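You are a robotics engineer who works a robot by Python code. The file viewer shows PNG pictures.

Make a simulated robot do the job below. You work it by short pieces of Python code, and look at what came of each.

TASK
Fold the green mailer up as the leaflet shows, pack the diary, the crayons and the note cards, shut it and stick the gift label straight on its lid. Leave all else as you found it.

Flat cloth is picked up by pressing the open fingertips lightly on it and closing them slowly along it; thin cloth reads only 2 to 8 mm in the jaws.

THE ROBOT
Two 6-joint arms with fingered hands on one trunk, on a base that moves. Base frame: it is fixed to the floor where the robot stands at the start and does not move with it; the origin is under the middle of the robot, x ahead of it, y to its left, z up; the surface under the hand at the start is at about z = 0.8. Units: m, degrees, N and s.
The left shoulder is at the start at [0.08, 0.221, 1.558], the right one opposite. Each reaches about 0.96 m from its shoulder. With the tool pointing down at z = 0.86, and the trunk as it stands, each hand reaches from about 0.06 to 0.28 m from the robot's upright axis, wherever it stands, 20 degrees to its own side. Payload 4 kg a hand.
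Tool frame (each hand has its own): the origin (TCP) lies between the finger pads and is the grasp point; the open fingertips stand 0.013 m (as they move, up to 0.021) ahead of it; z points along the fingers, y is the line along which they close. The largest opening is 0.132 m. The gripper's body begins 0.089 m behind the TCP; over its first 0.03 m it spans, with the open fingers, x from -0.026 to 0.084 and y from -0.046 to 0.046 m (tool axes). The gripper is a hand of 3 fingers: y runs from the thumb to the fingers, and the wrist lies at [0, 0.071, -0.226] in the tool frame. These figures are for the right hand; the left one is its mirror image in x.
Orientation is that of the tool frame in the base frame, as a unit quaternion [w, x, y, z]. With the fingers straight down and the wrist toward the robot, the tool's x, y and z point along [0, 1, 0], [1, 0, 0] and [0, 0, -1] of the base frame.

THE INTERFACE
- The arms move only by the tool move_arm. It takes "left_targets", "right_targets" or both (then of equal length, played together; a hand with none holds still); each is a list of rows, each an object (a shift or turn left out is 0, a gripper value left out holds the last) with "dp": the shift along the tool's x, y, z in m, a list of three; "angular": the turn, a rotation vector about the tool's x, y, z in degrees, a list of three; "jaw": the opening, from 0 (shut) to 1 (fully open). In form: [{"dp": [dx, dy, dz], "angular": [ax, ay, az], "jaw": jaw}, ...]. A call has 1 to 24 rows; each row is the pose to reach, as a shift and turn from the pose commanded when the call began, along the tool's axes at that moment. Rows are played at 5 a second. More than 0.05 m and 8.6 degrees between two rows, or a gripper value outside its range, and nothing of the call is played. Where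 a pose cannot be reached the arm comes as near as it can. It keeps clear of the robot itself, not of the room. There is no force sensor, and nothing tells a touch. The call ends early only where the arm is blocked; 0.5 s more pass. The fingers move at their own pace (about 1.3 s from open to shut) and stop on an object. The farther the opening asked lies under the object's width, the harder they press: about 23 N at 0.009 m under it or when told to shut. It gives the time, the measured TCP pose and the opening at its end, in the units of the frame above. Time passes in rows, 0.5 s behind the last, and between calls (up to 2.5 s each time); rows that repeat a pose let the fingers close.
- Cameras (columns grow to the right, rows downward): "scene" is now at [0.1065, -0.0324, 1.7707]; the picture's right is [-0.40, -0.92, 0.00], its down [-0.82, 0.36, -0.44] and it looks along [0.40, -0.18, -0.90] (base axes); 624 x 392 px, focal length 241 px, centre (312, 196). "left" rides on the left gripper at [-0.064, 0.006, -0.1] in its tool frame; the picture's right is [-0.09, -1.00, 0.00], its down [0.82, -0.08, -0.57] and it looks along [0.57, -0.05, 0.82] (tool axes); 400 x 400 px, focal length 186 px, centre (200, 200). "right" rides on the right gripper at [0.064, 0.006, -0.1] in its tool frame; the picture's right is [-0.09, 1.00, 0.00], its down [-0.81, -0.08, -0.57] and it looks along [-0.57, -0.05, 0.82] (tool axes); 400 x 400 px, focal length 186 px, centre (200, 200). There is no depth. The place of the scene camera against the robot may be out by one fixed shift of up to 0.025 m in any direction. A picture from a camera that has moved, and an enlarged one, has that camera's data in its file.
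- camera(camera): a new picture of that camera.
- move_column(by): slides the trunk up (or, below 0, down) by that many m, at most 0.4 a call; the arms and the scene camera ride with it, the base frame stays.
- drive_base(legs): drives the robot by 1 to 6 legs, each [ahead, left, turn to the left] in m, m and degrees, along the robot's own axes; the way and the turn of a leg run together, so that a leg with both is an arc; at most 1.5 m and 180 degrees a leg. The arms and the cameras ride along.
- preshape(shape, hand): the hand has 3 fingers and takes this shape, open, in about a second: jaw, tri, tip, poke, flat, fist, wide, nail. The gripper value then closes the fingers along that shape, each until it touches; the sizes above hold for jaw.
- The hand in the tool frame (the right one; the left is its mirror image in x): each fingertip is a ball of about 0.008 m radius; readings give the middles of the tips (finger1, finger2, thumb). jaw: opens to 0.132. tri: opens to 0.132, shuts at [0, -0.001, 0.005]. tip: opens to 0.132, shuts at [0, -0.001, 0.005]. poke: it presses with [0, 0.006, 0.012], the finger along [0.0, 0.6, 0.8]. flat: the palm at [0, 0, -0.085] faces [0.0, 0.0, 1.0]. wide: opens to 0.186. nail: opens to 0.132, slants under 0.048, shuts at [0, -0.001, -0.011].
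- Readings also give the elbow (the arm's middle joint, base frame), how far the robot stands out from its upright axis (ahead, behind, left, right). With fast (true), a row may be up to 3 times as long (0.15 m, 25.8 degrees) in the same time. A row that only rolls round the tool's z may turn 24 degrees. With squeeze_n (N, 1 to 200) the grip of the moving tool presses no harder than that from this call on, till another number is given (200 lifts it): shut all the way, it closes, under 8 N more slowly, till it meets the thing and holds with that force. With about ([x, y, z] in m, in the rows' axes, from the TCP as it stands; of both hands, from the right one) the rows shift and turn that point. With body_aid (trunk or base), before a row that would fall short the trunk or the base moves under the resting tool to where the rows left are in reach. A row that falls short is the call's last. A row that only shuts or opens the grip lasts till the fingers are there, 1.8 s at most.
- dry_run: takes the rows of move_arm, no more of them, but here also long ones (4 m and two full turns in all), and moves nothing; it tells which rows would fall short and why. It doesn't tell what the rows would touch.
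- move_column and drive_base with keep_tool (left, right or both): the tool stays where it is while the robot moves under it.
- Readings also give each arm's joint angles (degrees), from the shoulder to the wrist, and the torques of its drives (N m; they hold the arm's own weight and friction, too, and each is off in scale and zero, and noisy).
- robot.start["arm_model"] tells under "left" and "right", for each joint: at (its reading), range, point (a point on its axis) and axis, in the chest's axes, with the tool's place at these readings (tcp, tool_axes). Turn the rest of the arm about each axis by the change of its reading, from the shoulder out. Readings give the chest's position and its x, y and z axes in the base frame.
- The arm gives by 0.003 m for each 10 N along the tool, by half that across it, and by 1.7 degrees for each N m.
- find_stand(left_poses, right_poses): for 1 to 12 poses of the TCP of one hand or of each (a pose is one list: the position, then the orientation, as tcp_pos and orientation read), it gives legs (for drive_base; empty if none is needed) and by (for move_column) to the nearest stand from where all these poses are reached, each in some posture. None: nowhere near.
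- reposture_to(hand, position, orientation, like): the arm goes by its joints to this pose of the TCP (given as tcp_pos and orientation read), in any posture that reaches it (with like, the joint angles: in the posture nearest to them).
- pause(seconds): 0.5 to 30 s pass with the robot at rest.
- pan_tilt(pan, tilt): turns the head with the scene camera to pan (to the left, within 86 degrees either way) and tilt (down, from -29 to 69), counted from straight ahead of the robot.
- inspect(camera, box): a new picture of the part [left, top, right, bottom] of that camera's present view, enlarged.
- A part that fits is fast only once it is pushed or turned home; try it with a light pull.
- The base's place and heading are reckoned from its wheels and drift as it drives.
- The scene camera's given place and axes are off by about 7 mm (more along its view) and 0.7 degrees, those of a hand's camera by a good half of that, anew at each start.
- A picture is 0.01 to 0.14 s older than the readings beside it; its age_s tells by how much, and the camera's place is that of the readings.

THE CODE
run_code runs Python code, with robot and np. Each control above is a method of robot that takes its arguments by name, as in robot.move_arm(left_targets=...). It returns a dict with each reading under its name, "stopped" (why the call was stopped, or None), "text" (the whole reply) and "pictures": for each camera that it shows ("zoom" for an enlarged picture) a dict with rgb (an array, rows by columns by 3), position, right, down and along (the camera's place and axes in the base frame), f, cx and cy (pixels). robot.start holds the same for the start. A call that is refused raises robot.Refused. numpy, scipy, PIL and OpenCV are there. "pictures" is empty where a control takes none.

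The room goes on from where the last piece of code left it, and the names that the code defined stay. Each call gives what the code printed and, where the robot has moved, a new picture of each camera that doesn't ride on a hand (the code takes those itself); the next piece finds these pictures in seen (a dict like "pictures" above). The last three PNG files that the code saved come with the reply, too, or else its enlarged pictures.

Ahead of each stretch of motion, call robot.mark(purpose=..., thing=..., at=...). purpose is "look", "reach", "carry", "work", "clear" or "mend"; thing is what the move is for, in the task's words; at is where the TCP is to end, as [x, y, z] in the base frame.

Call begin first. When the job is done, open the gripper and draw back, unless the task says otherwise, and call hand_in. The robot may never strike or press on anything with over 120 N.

Request:
begin()

```text
The code runs in /workdir/runs/start0.
time_s: 0.0
left_tcp_pos: [0.5298, -0.1003, 0.9862]
left_orientation: [-0.001, 0.707, 0.707, 0.0]
left_opening: 0.1319
left_shape: jaw
left_fingertips: [[-0.0122, 0.0743, 0.005], [0.0115, 0.074, 0.0048], [0.001, -0.0755, 0.0038]]
left_joint angles: [-31.8, 40.8, 0.0, 41.3, 22.0, -115.7, 35.4]
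left_joint torques: [-0.06, 20.21, -2.01, 7.68, 0.4, -0.44, 0.21]
left_elbow: [0.3083, 0.0766, 1.2957]
right_tcp_pos: [0.5997, -0.2212, 0.9429]
right_orientation: [-0.001, 0.707, 0.707, -0.001]
right_opening: 0.1318
right_shape: jaw
right_fingertips: [[0.0118, 0.0738, 0.0053], [-0.012, 0.0742, 0.0047], [-0.0005, -0.0753, 0.0048]]
right_joint angles: [0.0, 38.8, 0.0, 37.2, 0.0, -115.9, 0.0]
right_joint torques: [1.17, 21.37, -2.78, 7.53, -0.22, -0.51, -0.04]
right_elbow: [0.3455, -0.2195, 1.2866]
trunk travel left (down, up): [-0.811, 0.029]
robot x, y, heading: [-0.0014, 0.0021, -0.1]
stands out: [0.726, 0.29, 0.318, 0.294]
chest position: [0.0038, -0.0006, 1.5581]
chest axes: [[1.0, 0.0, -0.0034], [0.0, 1.0, 0.0009], [0.0034, -0.0009, 1.0]]
head pan, tilt: [-23.6, 63.7]
at 0 s; pictures: scene
```

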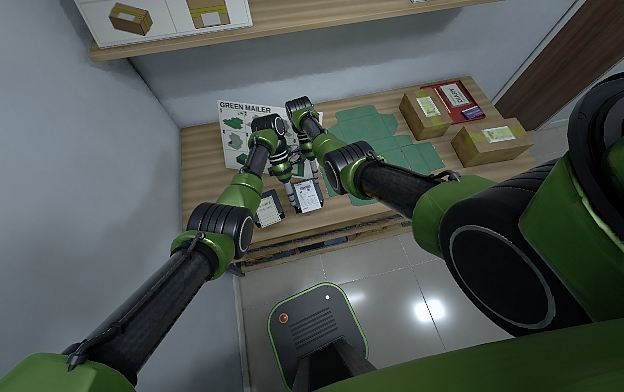

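```python
import numpy as np, json
from PIL import Image
print(robot.start.keys())
print(robot.start['arm_model'])
p=robot.start['pictures']['scene']
print({k:v for k,v in p.items() if k!='rgb'})
r=robot.inspect(camera='scene',box=[200,60,380,240])
Image.fromarray(r['pictures']['zoom']['rgb']).save('a.png')
r=robot.inspect(camera='scene',box=[310,60,550,230])
Image.fromarray(r['pictures']['zoom']['rgb']).save('b.png')
print(r['text'])
ims=[robot.camera(camera=c)['pictures'][c]['rgb'] for c in ('left','right')]
Image.fromarray(np.hstack(ims)).resize((1600,800),Image.LANCZOS).save('c.png')
```

```text
dict_keys(['stopped', 'text', 'time_s', 'left_tcp_pos', 'left_orientation', 'left_opening', 'left_shape', 'left_fingertips', 'left_joint angles', 'left_joint torques', 'left_elbow', 'right_tcp_pos', 'right_orientation', 'right_opening', 'right_shape', 'right_fingertips', 'right_joint angles', 'right_joint torques', 'right_elbow', 'trunk travel left (down, up)', 'robot x, y, heading', 'stands out', 'chest position', 'chest axes', 'head pan, tilt', 'pictures', 'arm_model'])
{'left': {'at': [-31.85, 40.75, 0.0, 41.3, 22.04, -115.68, 35.43], 'range': [[-107.0, 107.0], [-66.0, 124.0], [0.0, 0.0], [2.0, 147.0], [-164.0, 164.0], [-115.0, 115.0], [-172.0, 172.0]], 'point': [[0.0744, 0.2223, 0.1038], [0.0747, 0.2222, 0.0002], [0.1374, 0.1834, -0.0848], [0.3079, 0.0777, -0.2582], [0.3957, 0.0232, -0.3106], [0.5915, -0.0984, -0.342], [0.5468, -0.0984, -0.3958]], 'axis': [[-0.0034, 0.0009, 1.0], [-0.5277, -0.8494, -0.001], [0.0, 0.0, 0.0], [-0.5277, -0.8494, -0.001], [-0.8417, 0.5228, 0.135], [-0.4463, -0.8144, 0.3709], [0.6385, 0.0005, 0.7696]], 'slides': [False, False, False, False, False, False, False], 'tcp': [0.522, -0.0986, -0.568], 'tool_axes': [[0.0002, 1.0, -0.0009], [1.0, -0.0002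, 0.0056], [0.0056, -0.0009, -1.0]]}, 'right': {'at': [0.01, 38.82, 0.0, 37.19, 0.0, -115.88, 0.0], 'range': [[-107.0, 107.0], [-66.0, 124.0], [0.0, 0.0], [2.0, 147.0], [-164.0, 164.0], [-115.0, 115.0], [-172.0, 172.0]], 'point': [[0.0744, -0.2193, 0.1042], [0.0747, -0.2194, 0.0006], [0.1455, -0.2195, -0.0868], [0.3403, -0.2197, -0.2669], [0.4375, -0.2198, -0.3298], [0.6634, -0.2198, -0.3853], [0.6187, -0.2199, -0.4391]], 'axis': [[0.0034, -0.0009, -1.0], [-0.0001, -1.0, 0.0009], [0.0, 0.0, 0.0], [-0.0001, -1.0, 0.0009], [0.9712, -0.0003, -0.2385], [-0.0001, -1.0, 0.001], [-0.6385, -0.0007, -0.7696]], 'slides': [False, False, False, False, False, False, False], 'tcp': [0.5939, -0.22, -0.6113], 'tool_axes': [[0.0001, 1.0, -0.001], [1.0, -0.0001, 0.0056], [0.0056, -0.001, -1.0]]}}
{'position': array([ 0.1065, -0.0324,  1.7707]), 'right': array([-4.001e-01, -9.165e-01,  5.000e-04]), 'down': array([-0.8232,  0.3592, -0.4396]), 'along': array([ 0.4027, -0.1763, -0.8982]), 'f': 240.8, 'cx': 312.0, 'cy': 196.0, 'age_s': 0.09}
2.31 times; it has an f, cx and cy of its own
at 0 s; pictures: a.png, b.png, c.png
```

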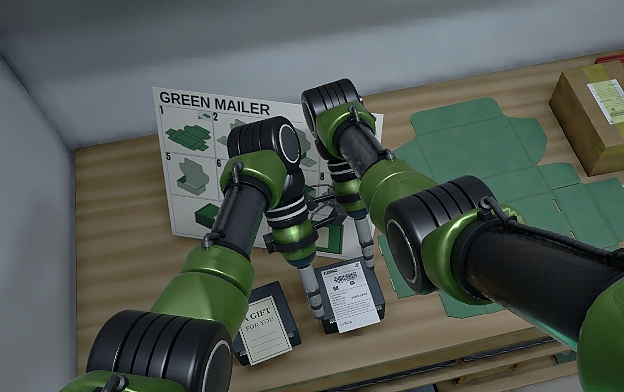

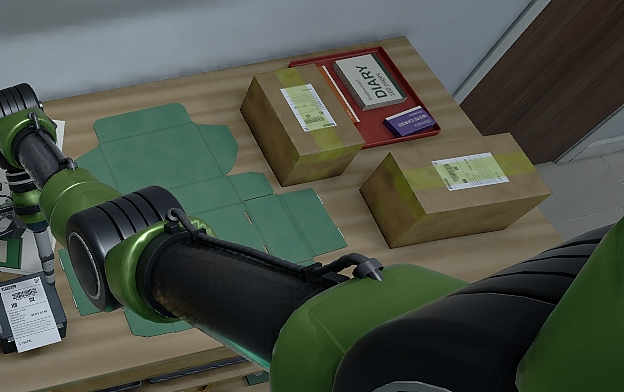

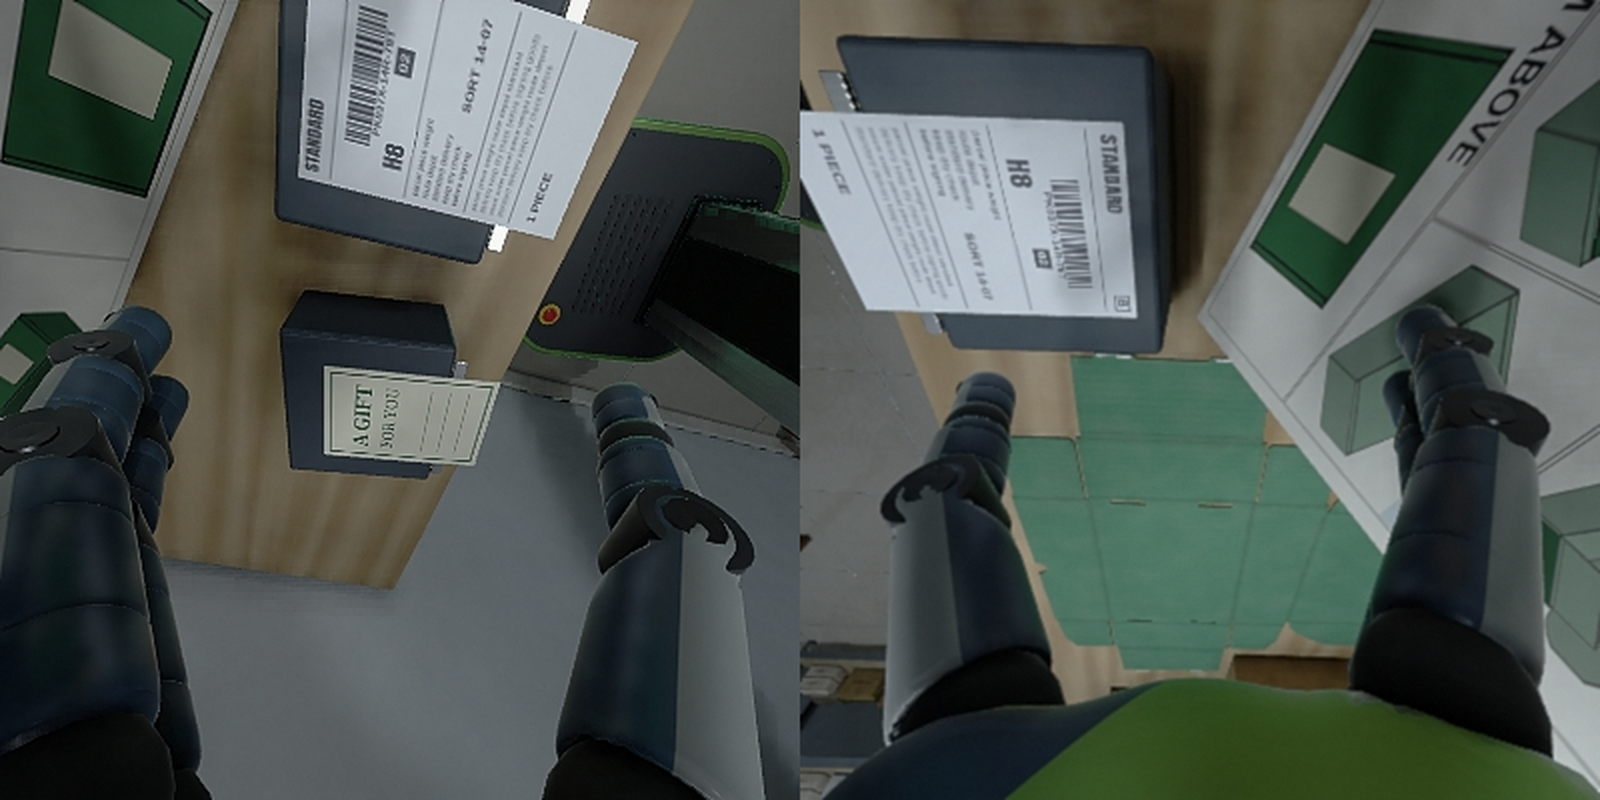

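```python
def zoom(box,name,cam='scene',sz=None):
    r=robot.inspect(camera=cam,box=box)
    p=r['pictures']['zoom']
    im=Image.fromarray(p['rgb'])
    if sz: im=im.resize((int(im.width*sz),int(im.height*sz)),Image.LANCZOS)
    im.save(name)
    return p
p=zoom([210,92,314,182],'a.png',sz=2); print(p['rgb'].shape,p['f'])
p=zoom([390,70,494,135],'b.png',sz=2)
p=zoom([70,0,270,70],'c.png',sz=2)
```

```text
(392, 624, 3) 1049.0
at 0 s; pictures: a.png, b.png, c.png
```

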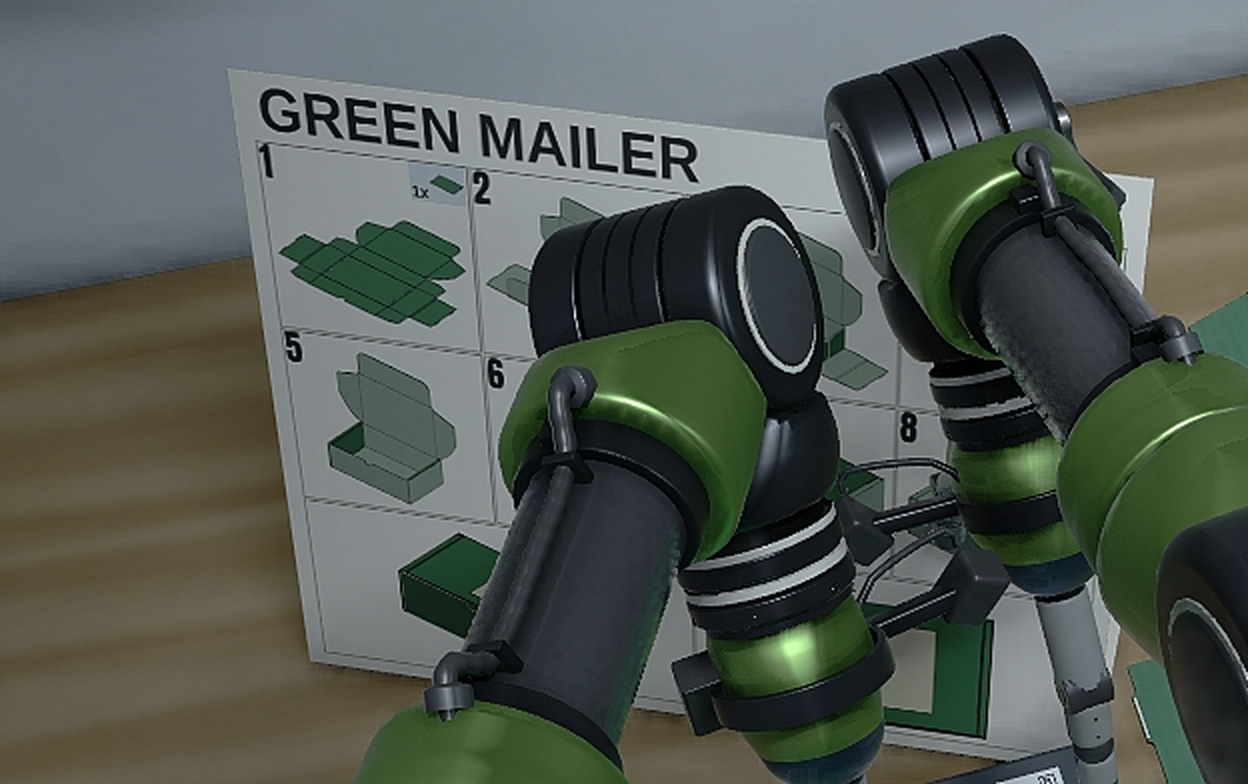

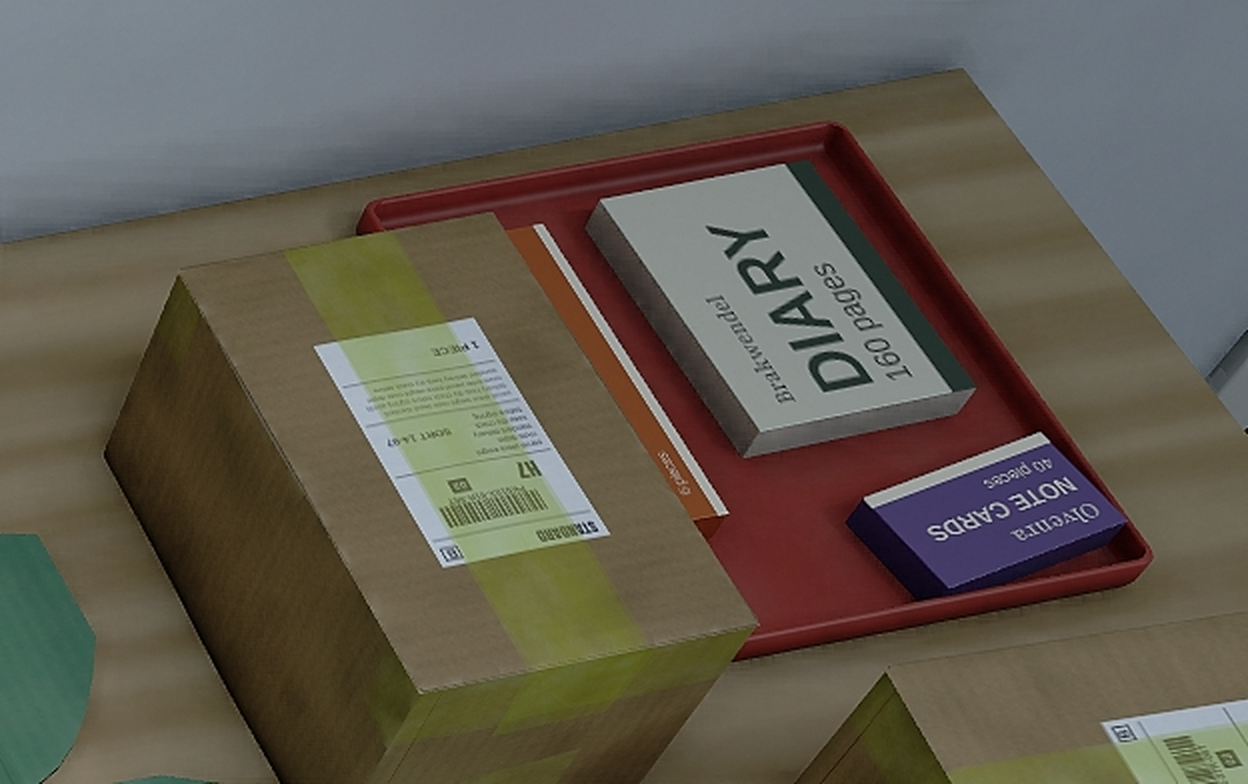

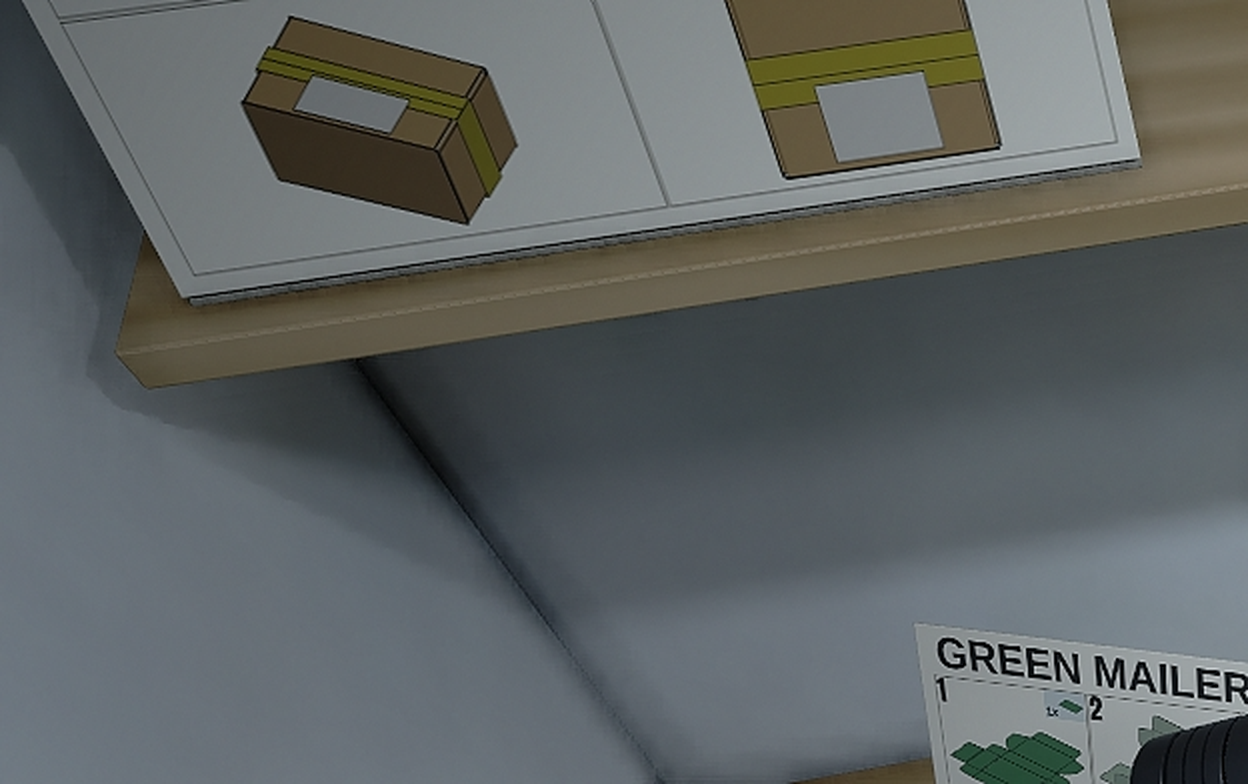

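```python
from scipy.spatial.transform import Rotation as Rot
np.set_printoptions(precision=4,suppress=True,linewidth=150)
def ray(p,u,v):
    d=np.array(p['along'])+np.array(p['right'])*(u-p['cx'])/p['f']+np.array(p['down'])*(v-p['cy'])/p['f']
    return np.array(p['position']),d/np.linalg.norm(d)
def bp(p,u,v,z=0.8):
    o,d=ray(p,u,v); return o+d*(z-o[2])/d[2]
def proj(p,X):
    X=np.atleast_2d(X)-np.array(p['position'])
    zz=X@np.array(p['along'])
    return np.stack([p['cx']+p['f']*(X@np.array(p['right']))/zz,p['cy']+p['f']*(X@np.array(p['down']))/zz],-1)
def tri(obs):
    A=np.zeros((3,3));b=np.zeros(3)
    for p,u,v in obs:
        o,d=ray(p,u,v);M=np.eye(3)-np.outer(d,d);A+=M;b+=M@o
    X=np.linalg.solve(A,b)
    return X,[np.linalg.norm(np.cross(X-ray(p,u,v)[0],ray(p,u,v)[1])) for p,u,v in obs]
import cv2
def ortho(p,xr,yr,z=0.8,res=0.001,grid=0.05,name=None):
    xs=np.arange(xr[1],xr[0],-res); ys=np.arange(yr[1],yr[0],-res)
    Y,X=np.meshgrid(ys,xs)
    uv=proj(p,np.stack([X.ravel(),Y.ravel(),np.full(X.size,z)],1)).reshape(X.shape+(2,)).astype(np.float32)-0.5
    im=cv2.remap(p['rgb'],uv[...,0],uv[...,1],cv2.INTER_CUBIC)
    im=np.ascontiguousarray(im)
    if grid:
        ov=im.copy()
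        for x in np.arange(np.ceil(xr[0]/grid)*grid,xr[1],grid):
            r=int(round((xr[1]-x)/res)); cv2.line(ov,(0,r),(im.shape[1],r),(255,255,0),1); cv2.putText(im,'%.2f'%x,(2,r-2),0,0.4,(255,255,255),1); cv2.putText(ov,'%.2f'%x,(2,r-2),0,0.4,(255,255,255),1)
        for y in np.arange(np.ceil(yr[0]/grid)*grid,yr[1],grid):
            c=int(round((yr[1]-y)/res)); cv2.line(ov,(c,0),(c,im.shape[0]),(255,255,0),1); cv2.putText(im,'%.2f'%y,(c+2,12),0,0.4,(255,255,255),1); cv2.putText(ov,'%.2f'%y,(c+2,12),0,0.4,(255,255,255),1)
        im=cv2.addWeighted(im,0.75,ov,0.25,0)
    if name: Image.fromarray(im).save(name)
    return im
S0=robot.camera(camera='scene')['pictures']['scene']
ortho(S0,(0.0,1.2),(-1.7,0.5),res=0.0015,grid=0.1,name='a.png')
L0=robot.camera(camera='left')['pictures']['left'];R0=robot.camera(camera='right')['pictures']['right']
ortho(R0,(0.2,0.9),(-1.0,0.0),res=0.001,grid=0.1,name='b.png');
```

```text
at 0 s; pictures: a.png, b.png
```

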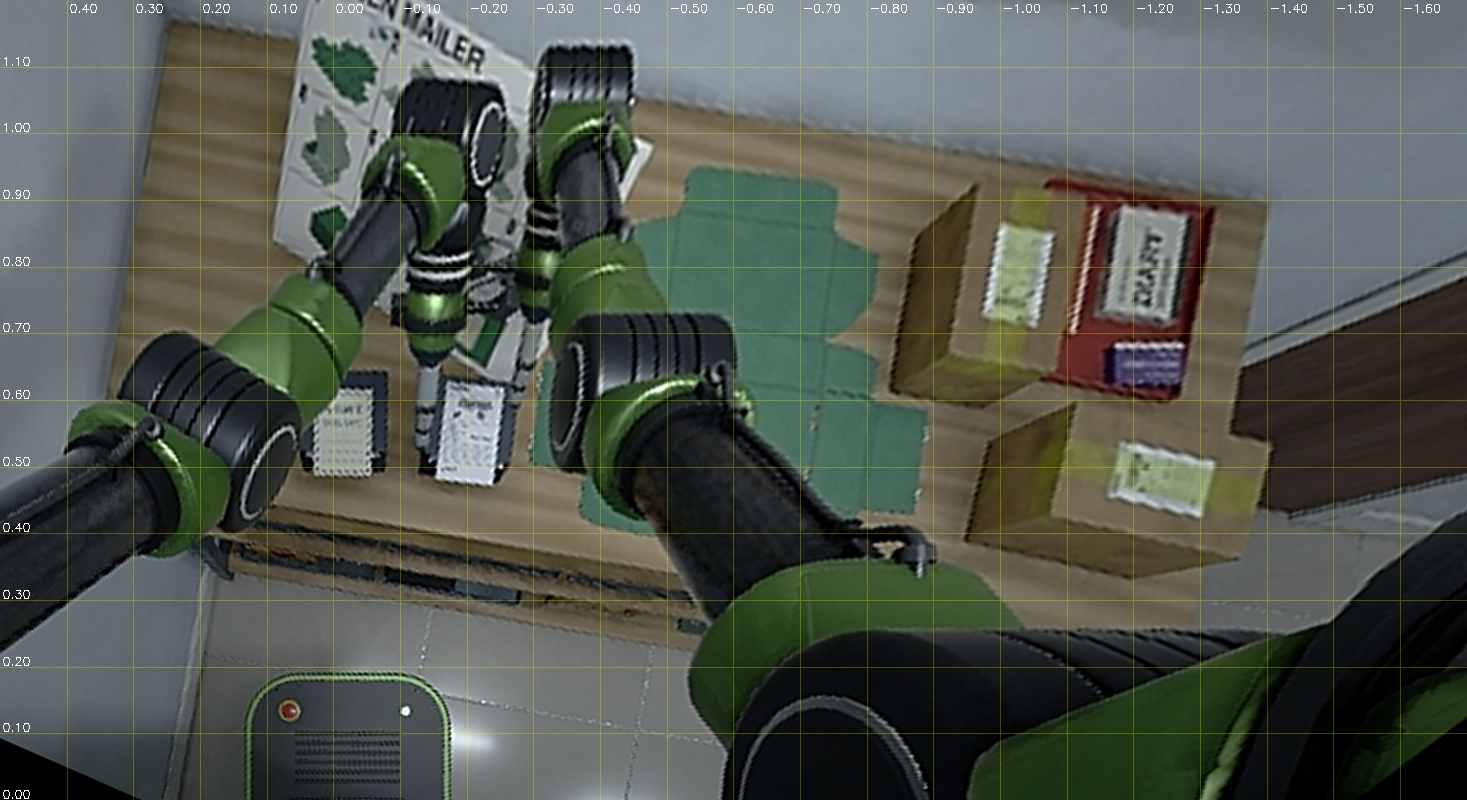

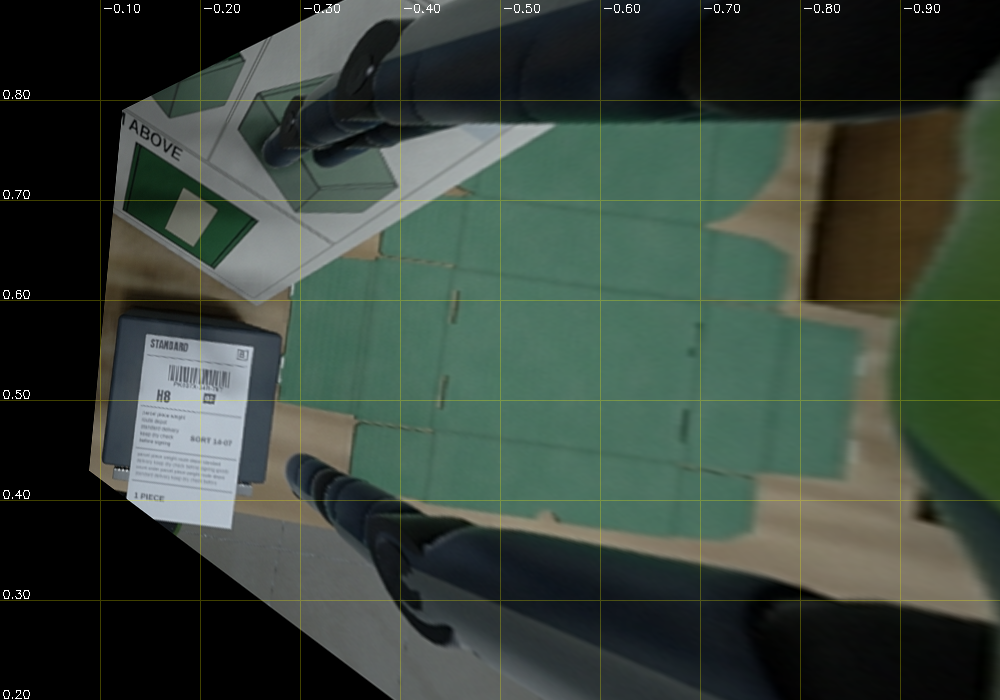

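```python
from scipy.optimize import least_squares
AM=robot.start['arm_model']
ST=dict(robot.start)
JI=[0,1,3,4,5,6]
def q2R(q): return Rot.from_quat([q[1],q[2],q[3],q[0]]).as_matrix()
def R2q(R):
    x=Rot.from_matrix(R).as_quat(); return [float(x[3]),float(x[0]),float(x[1]),float(x[2])]
def rv(ax,deg):
    ax=np.array(ax,float); ax=ax/np.linalg.norm(ax); a=np.radians(deg)
    K=np.array([[0,-ax[2],ax[1]],[ax[2],0,-ax[0]],[-ax[1],ax[0],0]])
    return np.eye(3)+np.sin(a)*K+(1-np.cos(a))*K@K
def fk(h,q,chest=None,pts=False):
    m=AM[h]; R=np.eye(3); t=np.zeros(3); P=[]
    for j in JI:
        p=np.array(m['point'][j]); P.append(R@p+t)
        Rj=rv(m['axis'][j],q[j]-m['at'][j])
        t=R@(p-Rj@p)+t; R=R@Rj
    pos=R@np.array(m['tcp'])+t; Rt=R@np.array(m['tool_axes']).T
    cp,cR=chest if chest is not None else (np.array(ST['chest position']),np.array(ST['chest axes']).T)
    if pts: return cp+cR@pos,cR@Rt,np.array([cp+cR@p for p in P])
    return cp+cR@pos,cR@Rt
def ik(h,pos,R,q0,chest=None):
    m=AM[h]; lo=np.array([m['range'][j][0] for j in JI]); hi=np.array([m['range'][j][1] for j in JI])
    def full(x):
        q=np.zeros(7); q[JI]=x; return q
    def f(x):
        p,Rr=fk(h,full(x),chest)
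        return np.r_[(p-pos),0.2*Rot.from_matrix(Rr.T@R).as_rotvec()]
    x0=np.clip(np.array(q0,float)[JI],lo+1e-3,hi-1e-3)
    s=least_squares(f,x0,bounds=(lo,hi),x_scale=50,xtol=1e-6,ftol=1e-8,gtol=1e-9,max_nfev=60)
    return full(s.x),np.linalg.norm(s.fun)
for h in ('left','right'):
    print(fk(h,ST[h+'_joint angles'],pts=True))
import inspect as _i
print([m for m in dir(robot) if not m.startswith('_')])
# features
z=zoom([210,92,314,182],'a.png',sz=2)
for n,(u,v) in dict(ll=(310,661),ul=(228,68),ur=(1153,178)).items(): print(n,bp(z,u/2,v/2,0.8),bp(z,u/2,v/2,1.0))
for p,uvs in ((S0,[(181,128),(468,76),(241,259),(400,207)]),):
    for uv in uvs: print(uv,bp(p,*uv))
```

```text
(array([ 0.5246, -0.0984,  0.9887]), array([[-0.    ,  1.    ,  0.003 ],
       [ 1.    ,  0.    , -0.0001],
       [-0.0001,  0.003 , -1.    ]]), array([[ 0.0786,  0.2216,  1.6618],
       [ 0.0785,  0.2216,  1.5582],
       [ 0.3111,  0.0774,  1.2992],
       [ 0.3988,  0.023 ,  1.2465],
       [ 0.5947, -0.0984,  1.2145],
       [ 0.5498, -0.0984,  1.1608]]))
(array([ 0.5954, -0.22  ,  0.9445]), array([[-0.0001,  1.    ,  0.0017],
       [ 1.    ,  0.0001, -0.0001],
       [-0.0001,  0.0017, -1.    ]]), array([[ 0.0786, -0.22  ,  1.6618],
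       [ 0.0785, -0.22  ,  1.5582],
       [ 0.3431, -0.22  ,  1.2898],
       [ 0.4401, -0.22  ,  1.2265],
       [ 0.6658, -0.22  ,  1.1702],
       [ 0.6209, -0.22  ,  1.1166]]))
['Refused', 'start']
ll [0.842  0.0928 0.8   ] [0.6904 0.067  1.    ]
ul [1.3019 0.026  0.8   ] [1.0556 0.014  1.    ]
ur [ 0.9794 -0.4773  0.8   ] [ 0.7996 -0.3856  1.    ]
(181, 128) [1.1756 0.2445 0.8   ]
(468, 76) [ 0.8983 -1.3896  0.8   ]
(241, 259) [0.3989 0.1476 0.8   ]
(400, 207) [ 0.3379 -0.5556  0.8   ]
at 0 s; pictures: a.png
```

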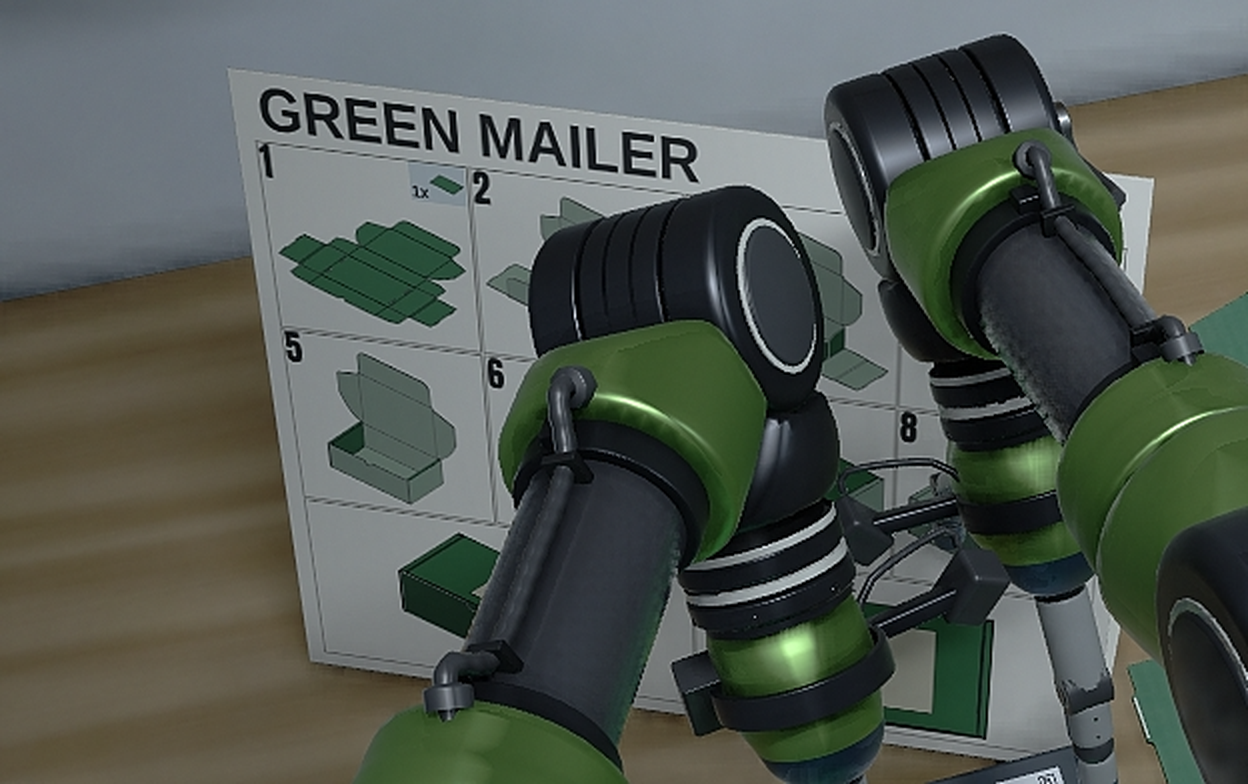

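```python
from scipy.spatial.transform import Slerp
CMD={h:(np.array(ST[h+'_tcp_pos']),q2R(ST[h+'_orientation'])) for h in ('left','right')}
JAW={'left':1.0,'right':1.0}
def upd(r,sync=False):
    global ST
    for k,v in r.items():
        if k not in('pictures',): ST[k]=v
    if sync:
        for h in ('left','right'):
            CMD[h]=(np.array(ST[h+'_tcp_pos']),q2R(ST[h+'_orientation']))
    return r
def meas(h): return np.array(ST[h+'_tcp_pos']),q2R(ST[h+'_orientation'])
RD=np.array([[0,1,0],[1,0,0],[0,0,-1.]]).T
def Rz(a): return rv([0,0,1],a)
def ang(Ra,Rb): return np.degrees(Rot.from_matrix(Ra.T@Rb).magnitude())
def lerp(A,B,t):
    return (A[0]+(B[0]-A[0])*t, A[1]@Rot.from_rotvec(Rot.from_matrix(A[1].T@B[1]).as_rotvec()*t).as_matrix())
def nseg(A,B,v=0.045,w=8.0): return max(1,int(np.ceil(max(np.linalg.norm(A[0]-B[0])/v,ang(A[1],B[1])/w)-1e-9)))
def seg(A,B,n=None,v=0.045,w=8.0):
    n=n or nseg(A,B,v,w); return [lerp(A,B,(i+1)/n) for i in range(n)]
def path(A,wps,v=0.045,w=8.0):
    out=[]
    for B in wps:
        out+=seg(A,B,v=v,w=w); A=B
    return out
def rows(h,poses,jaws=None,base=None):
    p0,R0=base or CMD[h]; out=[]
    for i,P in enumerate(poses):
        r={'dp':[float(x) for x in R0.T@(P[0]-p0)],'angular':[float(x) for x in np.degrees(Rot.from_matrix(R0.T@P[1]).as_rotvec())]}
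        if jaws is not None and jaws[i] is not None: r['jaw']=float(np.clip(jaws[i],0,1))
        out.append(r)
    return out
def mv(left=None,right=None,jl=None,jr=None,dry=False,quiet=False,**kw):
    D={'left':left,'right':right}; J={'left':jl,'right':jr}
    n=max(len(v) for v in D.values() if v)
    for h in D:
        if D[h]:
            D[h]=list(D[h])+[D[h][-1]]*(n-len(D[h]))
            if J[h] is not None:
                J[h]=[J[h]]*n if np.isscalar(J[h]) else list(J[h])+[J[h][-1]]*(n-len(J[h]))
    if dry:
        idx=np.unique(np.round(np.linspace(0,n-1,min(n,24))).astype(int))
        a={h+'_targets':rows(h,[D[h][i] for i in idx]) for h in D if D[h]}
        r=robot.dry_run(**a); print(r['text']); return r
    nc=int(np.ceil(n/24)); cs=int(np.ceil(n/nc))
    for s in range(0,n,cs):
        a={h+'_targets':rows(h,D[h][s:s+cs],None if J[h] is None else J[h][s:s+cs]) for h in D if D[h]}
        r=robot.move_arm(**a,**kw); upd(r)
        for h in D:
            if D[h]:
                CMD[h]=D[h][s:s+cs][-1]
                if J[h] is not None and J[h][s:s+cs][-1] is not None: JAW[h]=J[h][s:s+cs][-1]
        bad=r['stopped'] or any(np.linalg.norm(meas(h)[0]-CMD[h][0])>0.012 for h in D if D[h])
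        if bad:
            print('STOP/DEV',r['stopped'],r['text']); break
    if not quiet:
        for h in D:
            if D[h]: print(h,'pos',meas(h)[0],'err',meas(h)[0]-CMD[h][0],'angerr %.1f'%ang(meas(h)[1],CMD[h][1]),'open',ST[h+'_opening'],'q',ST[h+'_joint angles'])
    return r
PL=(np.array([0.36,0.14,1.05]),Rz(90)@RD); PR=(np.array([0.36,-0.38,1.05]),Rz(-90)@RD)
pl=seg(CMD['left'],PL,12); pr=seg(CMD['right'],PR,12)
for h,pp in (('left',pl),('right',pr)):
    q=ST[h+'_joint angles']
    for P in pp:
        q,e=ik(h,P[0],P[1],q); print(h,P[0],q.round(0),round(e,4),fk(h,q,pts=True)[2][2])
mv(pl,pr,dry=True);
```

```text
left [ 0.5157 -0.0803  0.9915] [ -30.   37.    0.   47.   26. -115.   43.] 0.0116 [0.3    0.0929 1.2819]
left [ 0.5015 -0.0602  0.9968] [ -29.   29.    0.   62.   30. -115.   53.] 0.0197 [0.266  0.1193 1.2477]
left [ 0.4874 -0.0402  1.0021] [ -27.   22.    0.   73.   34. -115.   61.] 0.0207 [0.2358 0.1421 1.2251]
left [ 0.4732 -0.0202  1.0075] [ -25.   17.    0.   82.   36. -115.   68.] 0.0179 [0.2113 0.1602 1.2109]
left [ 0.4591 -0.0002  1.0128] [ -23.   13.    0.   89.   39. -115.   74.] 0.0132 [0.1896 0.1753 1.2011]
left [0.4449 0.0199 1.0181] [ -20.    9.    0.   95.   40. -115.   80.] 0.0073 [0.1696 0.188  1.1941]
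left [0.4308 0.0399 1.0234] [ -18.    6.    0.  101.   42. -115.   86.] 0.0008 [0.1504 0.1988 1.189 ]
left [0.4166 0.0599 1.0287] [ -15.    2.    0.  106.   43. -113.   91.] 0.0 [0.1267 0.2087 1.1847]
left [0.4024 0.0799 1.0341] [ -12.   -2.    0.  111.   43. -111.   95.] 0.0 [0.102  0.2165 1.1821]
left [0.3883 0.1    1.0394] [  -9.   -6.    0.  116.   43. -109.   99.] 0.0 [0.0772 0.2219 1.1814]
left [0.3741 0.12   1.0447] [  -6.  -10.    0.  121.   42. -107.  103.] 0.0 [0.0525 0.2243 1.1823]
left [0.36 0.14 1.05] [  -2.  -13.    0.  125.   42. -105.  106.] 0.0 [0.0283 0.2236 1.1847]
right [ 0.5797 -0.2344  0.9518] [   2.   41.    0.   32.    4. -115.    6.] 0.0165 [ 0.3543 -0.2314  1.3015]
right [ 0.5597 -0.2477  0.9607] [   5.   44.    0.   26.    7. -115.   11.] 0.0339 [ 0.3643 -0.2438  1.3136]
right [ 0.5398 -0.2609  0.9697] [   7.   47.    0.   19.   11. -115.   16.] 0.05 [ 0.376  -0.2584  1.3299]
right [ 0.5198 -0.2741  0.9786] [  10.   50.    0.   13.   14. -115.   20.] 0.0649 [ 0.3853 -0.2753  1.3464]
right [ 0.4998 -0.2874  0.9875] [  13.   55.    0.    2.   16. -111.   23.] 0.0774 [ 0.3987 -0.2952  1.3741]
right [ 0.4798 -0.3006  0.9965] [  16.   55.    0.    2.   19. -113.   27.] 0.0915 [ 0.3932 -0.3125  1.3724]
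right [ 0.4599 -0.3138  1.0054] [  20.   54.    0.    2.   21. -114.   31.] 0.1054 [ 0.3862 -0.3305  1.3706]
right [ 0.4399 -0.3271  1.0143] [  23.   54.    0.    2.   24. -115.   35.] 0.119 [ 0.3778 -0.3486  1.3685]
right [ 0.4199 -0.3403  1.0232] [  27.   54.    0.    2.   26. -115.   40.] 0.1324 [ 0.368  -0.3663  1.3662]
right [ 0.3999 -0.3535  1.0322] [  31.   53.    0.    2.   28. -115.   44.] 0.1455 [ 0.3567 -0.3844  1.3641]
right [ 0.38   -0.3668  1.0411] [  35.   53.    0.    2.   30. -115.   48.] 0.158 [ 0.3438 -0.4027  1.3625]
right [ 0.36 -0.38  1.05] [  39.   53.    0.    2.   32. -115.   52.] 0.1698 [ 0.3292 -0.4211  1.3613]
left hand would fall short: row 1, 2, 3, 4, 5, 6, 7, 8, 9, 10, 11, 12 (row 1: joint 5 at its end (1 is at the shoulder); short by 0.025 m and 7.0 degrees; another posture of the arm reaches the last pose; with body_aid the robot looks for a place from which the rows are in reach)
right hand would fall short: row 1, 2, 3, 4, 5, 6, 7, 8, 9, 10, 11, 12 (row 1: joint 5 at its end (1 is at the shoulder); short by 0.025 m and 7.0 degrees; no clear posture reaches the last pose from here; it does with the base -0.141 m ahead and -0.141 to the left; it does with the tool turned by [-21.0, -21.0, 0.0] degrees about the base axes; with body_aid the robot looks for a place from which the rows are in reach)
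left fingertips at the last pose, as now bent (base frame): [[0.369, 0.215, 1.046], [0.345, 0.215, 1.046], [0.357, 0.066, 1.047]]
right fingertips at the last pose, as now bent (base frame): [[0.37, -0.454, 1.045], [0.346, -0.454, 1.045], [0.358, -0.305, 1.046]]
at 0 s; pictures: scene
```

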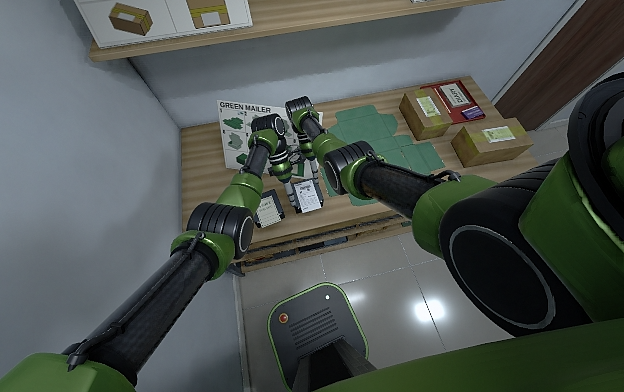

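```python
def wristik(h,pos,R,chest=None):
    """all solutions, several seeds"""
    sols=[]
    for s in ([0,20,0,80,0,-80,0],[0,20,0,80,40,-70,110],[0,20,0,80,-40,-70,-110],[0,20,0,80,120,70,0],[0,20,0,80,-120,70,0],[0,20,0,80,40,50,110],[0,20,0,80,-40,50,-110]):
        q,e=ik(h,pos,R,s,chest)
        if e<1e-3 and not any(np.abs(q-x).max()<3 for x in sols): sols.append(q)
    return sols
for dz in (0,-0.15):
  ch=(np.array([0,0,1.558+dz]),np.eye(3))
  for pos in ([0.45,-0.12,0.83],[0.62,-0.12,0.83]):
    for yaw in range(-180,180,30):
        print(dz,pos,yaw,[q[JI].round(0).astype(int).tolist() for q in wristik('right',np.array(pos),Rz(yaw)@RD,ch)])
```

```text
0 [0.45, -0.12, 0.83] -180 [[-18, -6, 81, -19, -38, -151], [-18, -6, 81, 161, 38, 30]]
0 [0.45, -0.12, 0.83] -150 [[-12, -6, 81, 19, -38, 150], [-12, -6, 81, -161, 38, -30]]
0 [0.45, -0.12, 0.83] -120 [[-7, -3, 77, 39, -55, 109], [-7, -3, 77, -141, 55, -71]]
0 [0.45, -0.12, 0.83] -90 [[-4, 3, 71, 42, -75, 83], [-4, 3, 71, -138, 75, -97]]
0 [0.45, -0.12, 0.83] -60 [[-5, 9, 63, 36, -91, 60], [-5, 9, 63, -144, 91, -120]]
0 [0.45, -0.12, 0.83] -30 [[-8, 14, 56, 24, -103, 37], [-8, 14, 56, -156, 103, -143]]
0 [0.45, -0.12, 0.83] 0 [[-13, 18, 51, 9, -108, 12]]
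0 [0.45, -0.12, 0.83] 30 [[-17, 18, 51, -8, -108, -13]]
0 [0.45, -0.12, 0.83] 60 [[-21, 14, 56, -24, -103, -37], [-22, 14, 56, 156, 103, 143]]
0 [0.45, -0.12, 0.83] 90 [[-25, 9, 63, -36, -91, -60], [-25, 9, 63, 144, 91, 120]]
0 [0.45, -0.12, 0.83] 120 [[-25, 3, 71, -41, -75, -83], [-25, 3, 71, 139, 75, 97]]
0 [0.45, -0.12, 0.83] 150 [[-23, -3, 77, -39, -55, -109], [-23, -3, 77, 141, 55, 71]]
0 [0.62, -0.12, 0.83] -180 [[-12, 24, 41, -17, -27, -156], [-12, 24, 41, 163, 27, 24]]
0 [0.62, -0.12, 0.83] -150 [[-8, 25, 39, 29, -30, 137], [-8, 25, 39, -151, 30, -43]]
0 [0.62, -0.12, 0.83] -120 [[-4, 34, 24, 49, -44, 92], [-4, 34, 24, -131, 45, -88]]
0 [0.62, -0.12, 0.83] -90 []
0 [0.62, -0.12, 0.83] -60 []
0 [0.62, -0.12, 0.83] -30 []
0 [0.62, -0.12, 0.83] 0 []
0 [0.62, -0.12, 0.83] 30 []
0 [0.62, -0.12, 0.83] 60 []
0 [0.62, -0.12, 0.83] 90 []
0 [0.62, -0.12, 0.83] 120 []
0 [0.62, -0.12, 0.83] 150 [[-16, 30, 31, -45, -40, -104], [-16, 30, 31, 135, 40, 76]]
-0.15 [0.45, -0.12, 0.83] -180 [[-18, -9, 109, -13, -62, -160]]
-0.15 [0.45, -0.12, 0.83] -150 [[-12, -9, 109, 13, -62, 160]]
-0.15 [0.45, -0.12, 0.83] -120 [[-6, -6, 106, 32, -76, 125], [-6, -6, 106, -148, 76, -55]]
-0.15 [0.45, -0.12, 0.83] -90 [[-4, -1, 101, 40, -95, 100], [-4, -1, 101, -140, 95, -80]]
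-0.15 [0.45, -0.12, 0.83] -60 [[-5, 5, 95, 39, -113, 77], [-5, 5, 95, -141, 113, -103]]
-0.15 [0.45, -0.12, 0.83] -30 []
-0.15 [0.45, -0.12, 0.83] 0 []
-0.15 [0.45, -0.12, 0.83] 30 []
-0.15 [0.45, -0.12, 0.83] 60 []
-0.15 [0.45, -0.12, 0.83] 90 [[-24, 5, 95, -39, -113, -77], [-24, 5, 95, 141, 113, 103]]
-0.15 [0.45, -0.12, 0.83] 120 [[-25, -1, 101, -40, -95, -100], [-25, -1, 101, 140, 95, 80]]
-0.15 [0.45, -0.12, 0.83] 150 [[-23, -6, 106, -32, -76, -126], [-23, -6, 106, 148, 76, 54]]
-0.15 [0.62, -0.12, 0.83] -180 [[-12, 16, 80, -9, -57, -166]]
-0.15 [0.62, -0.12, 0.83] -150 [[-8, 17, 79, 17, -59, 154], [-8, 17, 79, -163, 59, -26]]
-0.15 [0.62, -0.12, 0.83] -120 [[-4, 20, 73, 34, -72, 120], [-4, 20, 73, -146, 72, -60]]
-0.15 [0.62, -0.12, 0.83] -90 [[-3, 27, 63, 40, -88, 93], [-3, 27, 63, -140, 88, -87]]
-0.15 [0.62, -0.12, 0.83] -60 [[-4, 34, 51, 36, -103, 66], [-4, 34, 51, -144, 103, -114]]
-0.15 [0.62, -0.12, 0.83] -30 [[-6, 42, 37, 24, -111, 38], [-6, 42, 37, -156, 111, -142]]
-0.15 [0.62, -0.12, 0.83] 0 [[-9, 49, 24, 6, -113, 10]]
-0.15 [0.62, -0.12, 0.83] 30 [[-13, 47, 27, -12, -113, -18]]
-0.15 [0.62, -0.12, 0.83] 60 [[-16, 40, 41, -28, -110, -47], [-16, 40, 41, 152, 110, 133]]
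-0.15 [0.62, -0.12, 0.83] 90 [[-17, 32, 55, -38, -99, -75], [-17, 32, 55, 142, 99, 105]]
-0.15 [0.62, -0.12, 0.83] 120 [[-18, 25, 67, -39, -83, -101], [-18, 25, 67, 141, 83, 79]]
-0.15 [0.62, -0.12, 0.83] 150 [[-16, 19, 75, -30, -67, -129], [-16, 19, 75, 150, 67, 51]]
at 0 s; pictures: none, as the robot has not moved
```

```python
def jpath(h,B,n,q0=None,A=None,qB=None):
    """joint-space path from commanded pose to B, with model error blended out"""
    A=A or CMD[h]
    qa,_=ik(h,A[0],A[1],q0 if q0 is not None else ST[h+'_joint angles'])
    if qB is None:
        s=wristik(h,B[0],B[1]); qB=min(s,key=lambda q:np.abs(q-qa).sum())
    pa,Ra=fk(h,qa); ep=A[0]-pa; eR=Rot.from_matrix(Ra.T@A[1]).as_rotvec()
    out=[]
    for i in range(1,n+1):
        t=i/n; p,R=fk(h,qa+(qB-qa)*t)
        out.append((p+ep*(1-t),R@Rot.from_rotvec(eR*(1-t)).as_matrix()))
    out[-1]=B
    return out,qB
def steps(h,poses,A=None):
    A=A or CMD[h]; d=[];a=[]
    for P in poses:
        d.append(np.linalg.norm(P[0]-A[0]));a.append(ang(P[1],A[1]));A=P
    return max(d),max(a)
PL=(np.array([0.33,0.16,1.03]),Rz(115)@RD); PR=(np.array([0.33,-0.36,1.03]),Rz(-115)@RD)
pl,ql=jpath('left',PL,16);pr,qr=jpath('right',PR,16)
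print(ql,qr,steps('left',pl),steps('right',pr))
for a,b in zip(pl,pr): print(a[0],b[0],a[1][:,2],b[1][:,2])
print(fk('left',ql,pts=True)[2],fk('right',qr,pts=True)[2])
mv(pl,pr,dry=True);
```

```text
Traceback (most recent call last):
  File "code7", line 20, in <module>
    pl,ql=jpath('left',PL,16);pr,qr=jpath('right',PR,16)
                                    ~~~~~^^^^^^^^^^^^^^^
  File "code7", line 6, in jpath
    s=wristik(h,B[0],B[1]); qB=min(s,key=lambda q:np.abs(q-qa).sum())
                               ~~~^^^^^^^^^^^^^^^^^^^^^^^^^^^^^^^^^^^
ValueError: min() iterable argument is empty
at 0 s; pictures: none, as the robot has not moved
```

```python
for pos in ([0.33,-0.36,1.03],[0.33,-0.36,0.98],[0.36,-0.32,0.98],[0.33,-0.30,0.98]):
    for yaw in (-115,-130,-150):
        print(pos,yaw,[q[JI].round(0).astype(int).tolist() for q in wristik('right',np.array(pos),Rz(yaw)@RD)])
```

```text
[0.33, -0.36, 1.03] -115 []
[0.33, -0.36, 1.03] -130 [[43, -14, 122, 42, -106, 99], [43, -14, 122, -138, 106, -81]]
[0.33, -0.36, 1.03] -150 [[43, -18, 125, 38, -93, 114], [43, -18, 125, -142, 93, -66]]
[0.33, -0.36, 0.98] -115 [[43, -12, 112, 40, -109, 83], [43, -12, 112, -140, 109, -97]]
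[0.33, -0.36, 0.98] -130 [[43, -15, 115, 41, -99, 94], [43, -15, 115, -139, 99, -86]]
[0.33, -0.36, 0.98] -150 [[43, -19, 118, 38, -86, 109], [43, -19, 118, -142, 86, -71]]
[0.36, -0.32, 0.98] -115 [[33, -12, 112, 41, -103, 90], [33, -12, 112, -139, 103, -90]]
[0.36, -0.32, 0.98] -130 [[33, -15, 115, 40, -93, 101], [33, -15, 115, -140, 93, -79]]
[0.36, -0.32, 0.98] -150 [[32, -19, 118, 35, -79, 118], [32, -19, 118, -145, 79, -62]]
[0.33, -0.3, 0.98] -115 [[33, -18, 117, 41, -102, 90], [33, -18, 117, -139, 102, -90]]
[0.33, -0.3, 0.98] -130 [[33, -21, 119, 40, -92, 101], [33, -21, 119, -140, 92, -79]]
[0.33, -0.3, 0.98] -150 [[31, -25, 122, 35, -78, 117], [31, -25, 122, -145, 78, -63]]
at 0 s; pictures: none, as the robot has not moved
```

```python
PL=(np.array([0.33,0.20,0.99]),Rz(125)@RD); PR=(np.array([0.33,-0.32,0.99]),Rz(-125)@RD)
pl,ql=jpath('left',PL,17);pr,qr=jpath('right',PR,17)
print(ql,qr,steps('left',pl),steps('right',pr))
for a,b in zip(pl,pr): print(a[0],b[0],a[1][:,2],b[1][:,2])
print(fk('left',ql,pts=True)[2],fk('right',qr,pts=True)[2])
mv(pl,pr,dry=True);
```

```text
[  9.7691 -25.943    0.     124.1376  36.1088 -80.6804 114.8564] [ 36.8272 -17.9773   0.     118.6128  40.6239 -99.2866  95.5028] (np.float64(0.03103257958002161), np.float64(7.522958967592863)) (np.float64(0.02609512435380333), np.float64(7.671185420001978))
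[ 0.5368 -0.0744  0.9706] [ 0.596  -0.2397  0.9328] [ 0.032   0.019  -0.9993] [ 0.0361 -0.0245 -0.9991]
[ 0.5405 -0.0479  0.9569] [ 0.5898 -0.2578  0.9244] [ 0.0589  0.039  -0.9975] [ 0.0671 -0.0512 -0.9965]
[ 0.5411 -0.0212  0.945 ] [ 0.5812 -0.275   0.9176] [ 0.0793  0.0604 -0.995 ] [ 0.0902 -0.0788 -0.9928]
[0.5384 0.0052 0.935 ] [ 0.5702 -0.2912  0.9124] [ 0.0932  0.0821 -0.9923] [ 0.1054 -0.106  -0.9888]
[0.5328 0.031  0.927 ] [ 0.5571 -0.306   0.9088] [ 0.1007  0.1027 -0.9896] [ 0.1133 -0.1312 -0.9849]
[0.5243 0.0559 0.9208] [ 0.542  -0.3191  0.9068] [ 0.1024  0.1214 -0.9873] [ 0.1143 -0.1534 -0.9816]
[0.5132 0.0795 0.9167] [ 0.5252 -0.3305  0.9063] [ 0.0988  0.1369 -0.9857] [ 0.1094 -0.1713 -0.9791]
[0.4997 0.1015 0.9145] [ 0.507  -0.3398  0.9073] [ 0.0907  0.1483 -0.9848] [ 0.0997 -0.1839 -0.9779]
[0.4842 0.1216 0.9144] [ 0.4877 -0.3469  0.9099] [ 0.0792  0.155  -0.9848] [ 0.0862 -0.1906 -0.9779]
[0.467  0.1396 0.9163] [ 0.4675 -0.3516  0.914 ] [ 0.0652  0.1561 -0.9856] [ 0.0704 -0.1905 -0.9792]
[0.4484 0.1554 0.9204] [ 0.4469 -0.354   0.9197] [ 0.05    0.1514 -0.9872] [ 0.0535 -0.1835 -0.9816]
[0.4289 0.1688 0.9265] [ 0.426  -0.354   0.9271] [ 0.0348  0.1406 -0.9895] [ 0.0368 -0.1692 -0.9849]
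[0.4087 0.1798 0.9348] [ 0.4054 -0.3516  0.9361] [ 0.0208  0.1235 -0.9921] [ 0.0218 -0.1479 -0.9888]
[0.3884 0.1883 0.9453] [ 0.3852 -0.3469  0.9469] [ 0.0092  0.1005 -0.9949] [ 0.0095 -0.1197 -0.9928]
[0.3683 0.1945 0.9579] [ 0.3657 -0.34    0.9594] [ 0.0012  0.0718 -0.9974] [ 0.0012 -0.0852 -0.9964]
[0.3487 0.1983 0.9728] [ 0.3472 -0.3309  0.9737] [-0.0022  0.0381 -0.9993] [-0.0022 -0.045  -0.999 ]
[0.33 0.2  0.99] [ 0.33 -0.32  0.99] [ 0.  0. -1.] [ 0.  0. -1.]
[[ 0.0786  0.2216  1.6618]
 [ 0.0785  0.2216  1.5582]
 [-0.0496  0.1996  1.2045]
 [ 0.0625  0.2189  1.1825]
 [ 0.2895  0.2579  1.2157]
 [ 0.3152  0.2211  1.1621]] [[ 0.0786 -0.22    1.6618]
 [ 0.0785 -0.22    1.5582]
 [ 0.0147 -0.1723  1.1898]
 [ 0.1064 -0.2409  1.1727]
 [ 0.2894 -0.3779  1.2157]
 [ 0.3152 -0.3411  1.1621]]
every row is in reach
left fingertips at the last pose, as now bent (base frame): [[0.295, 0.269, 0.985], [0.275, 0.255, 0.985], [0.37, 0.14, 0.987]]
right fingertips at the last pose, as now bent (base frame): [[0.296, -0.387, 0.985], [0.276, -0.373, 0.985], [0.372, -0.258, 0.986]]
at 0 s; pictures: scene
```

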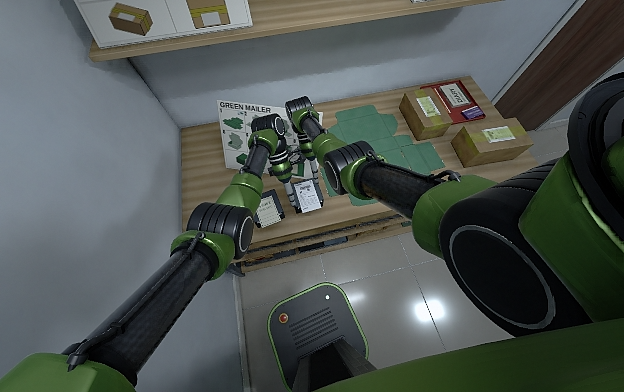

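```python
o,d1=ray(R0,199.5,159);_,d2=ray(R0,292,277); n=np.cross(d1,d2)
o2,d=ray(z,1153/2,178/2); UR=o2+d*((o-o2)@n)/(d@n); LR=bp(R0,199.5,159); LL=bp(z,155,330.5)
print('UR',UR,'LR',LR,'LL',LL)
nl=np.cross(UR-LR,LL-LR); nl/=np.linalg.norm(nl); print(nl)
# shipping label corners, left & right cams
print(tri([(L0,298/2,178/2),(R0,(1124-800)/2,122/2)]))
print(tri([(L0,278/2,218/2),(R0,(1155-800)/2,48/2)]))
zz=zoom([240,170,344,235],'a.png',sz=2)
for P in [CMD['right']]+pr[:8]:
    f=P[0]+P[1]@np.array([-0.012,0.074,0.005]); f2=P[0]+P[1]@np.array([0.012,0.074,0.005]); print(f,(f-LR)@nl,(f2-LR)@nl)
```

```text
UR [ 0.7338 -0.3521  1.0732] LR [ 0.5958 -0.2568  0.8   ] LL [0.842  0.0928 0.8   ]
[-0.6968  0.4908  0.5231]
(array([ 0.581 , -0.147 ,  0.8898]), [np.float64(0.002805587429766971), np.float64(0.002805587429766944)])
(array([ 0.5935, -0.1286,  0.8826]), [np.float64(0.0033616113165787632), np.float64(0.0033616113165787797)])
[ 0.6737 -0.2332  0.9377] 0.029327801073648956 0.041105816059739335
[ 0.6681 -0.261   0.9309] 0.016079904110156897 0.025415710496611756
[ 0.6586 -0.288   0.9256] 0.006611880433864082 0.013390382041619308
[ 0.6454 -0.3138  0.9215] 0.001011100928033433 0.005158279645170578
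[ 0.6287 -0.3379  0.9186] -0.000688672831158311 0.000795876362715003
[ 0.6088 -0.3598  0.9169] 0.001490712599529494 0.000324521037474662
[ 0.586  -0.3793  0.9162] 0.007472719128715427 0.003710105805065041
[ 0.5608 -0.3958  0.9166] 0.01712855804521401 0.010864283673134566
[ 0.5335 -0.4093  0.918 ] 0.0302810732607633 0.021647198921260928
at 0 s; pictures: a.png
```

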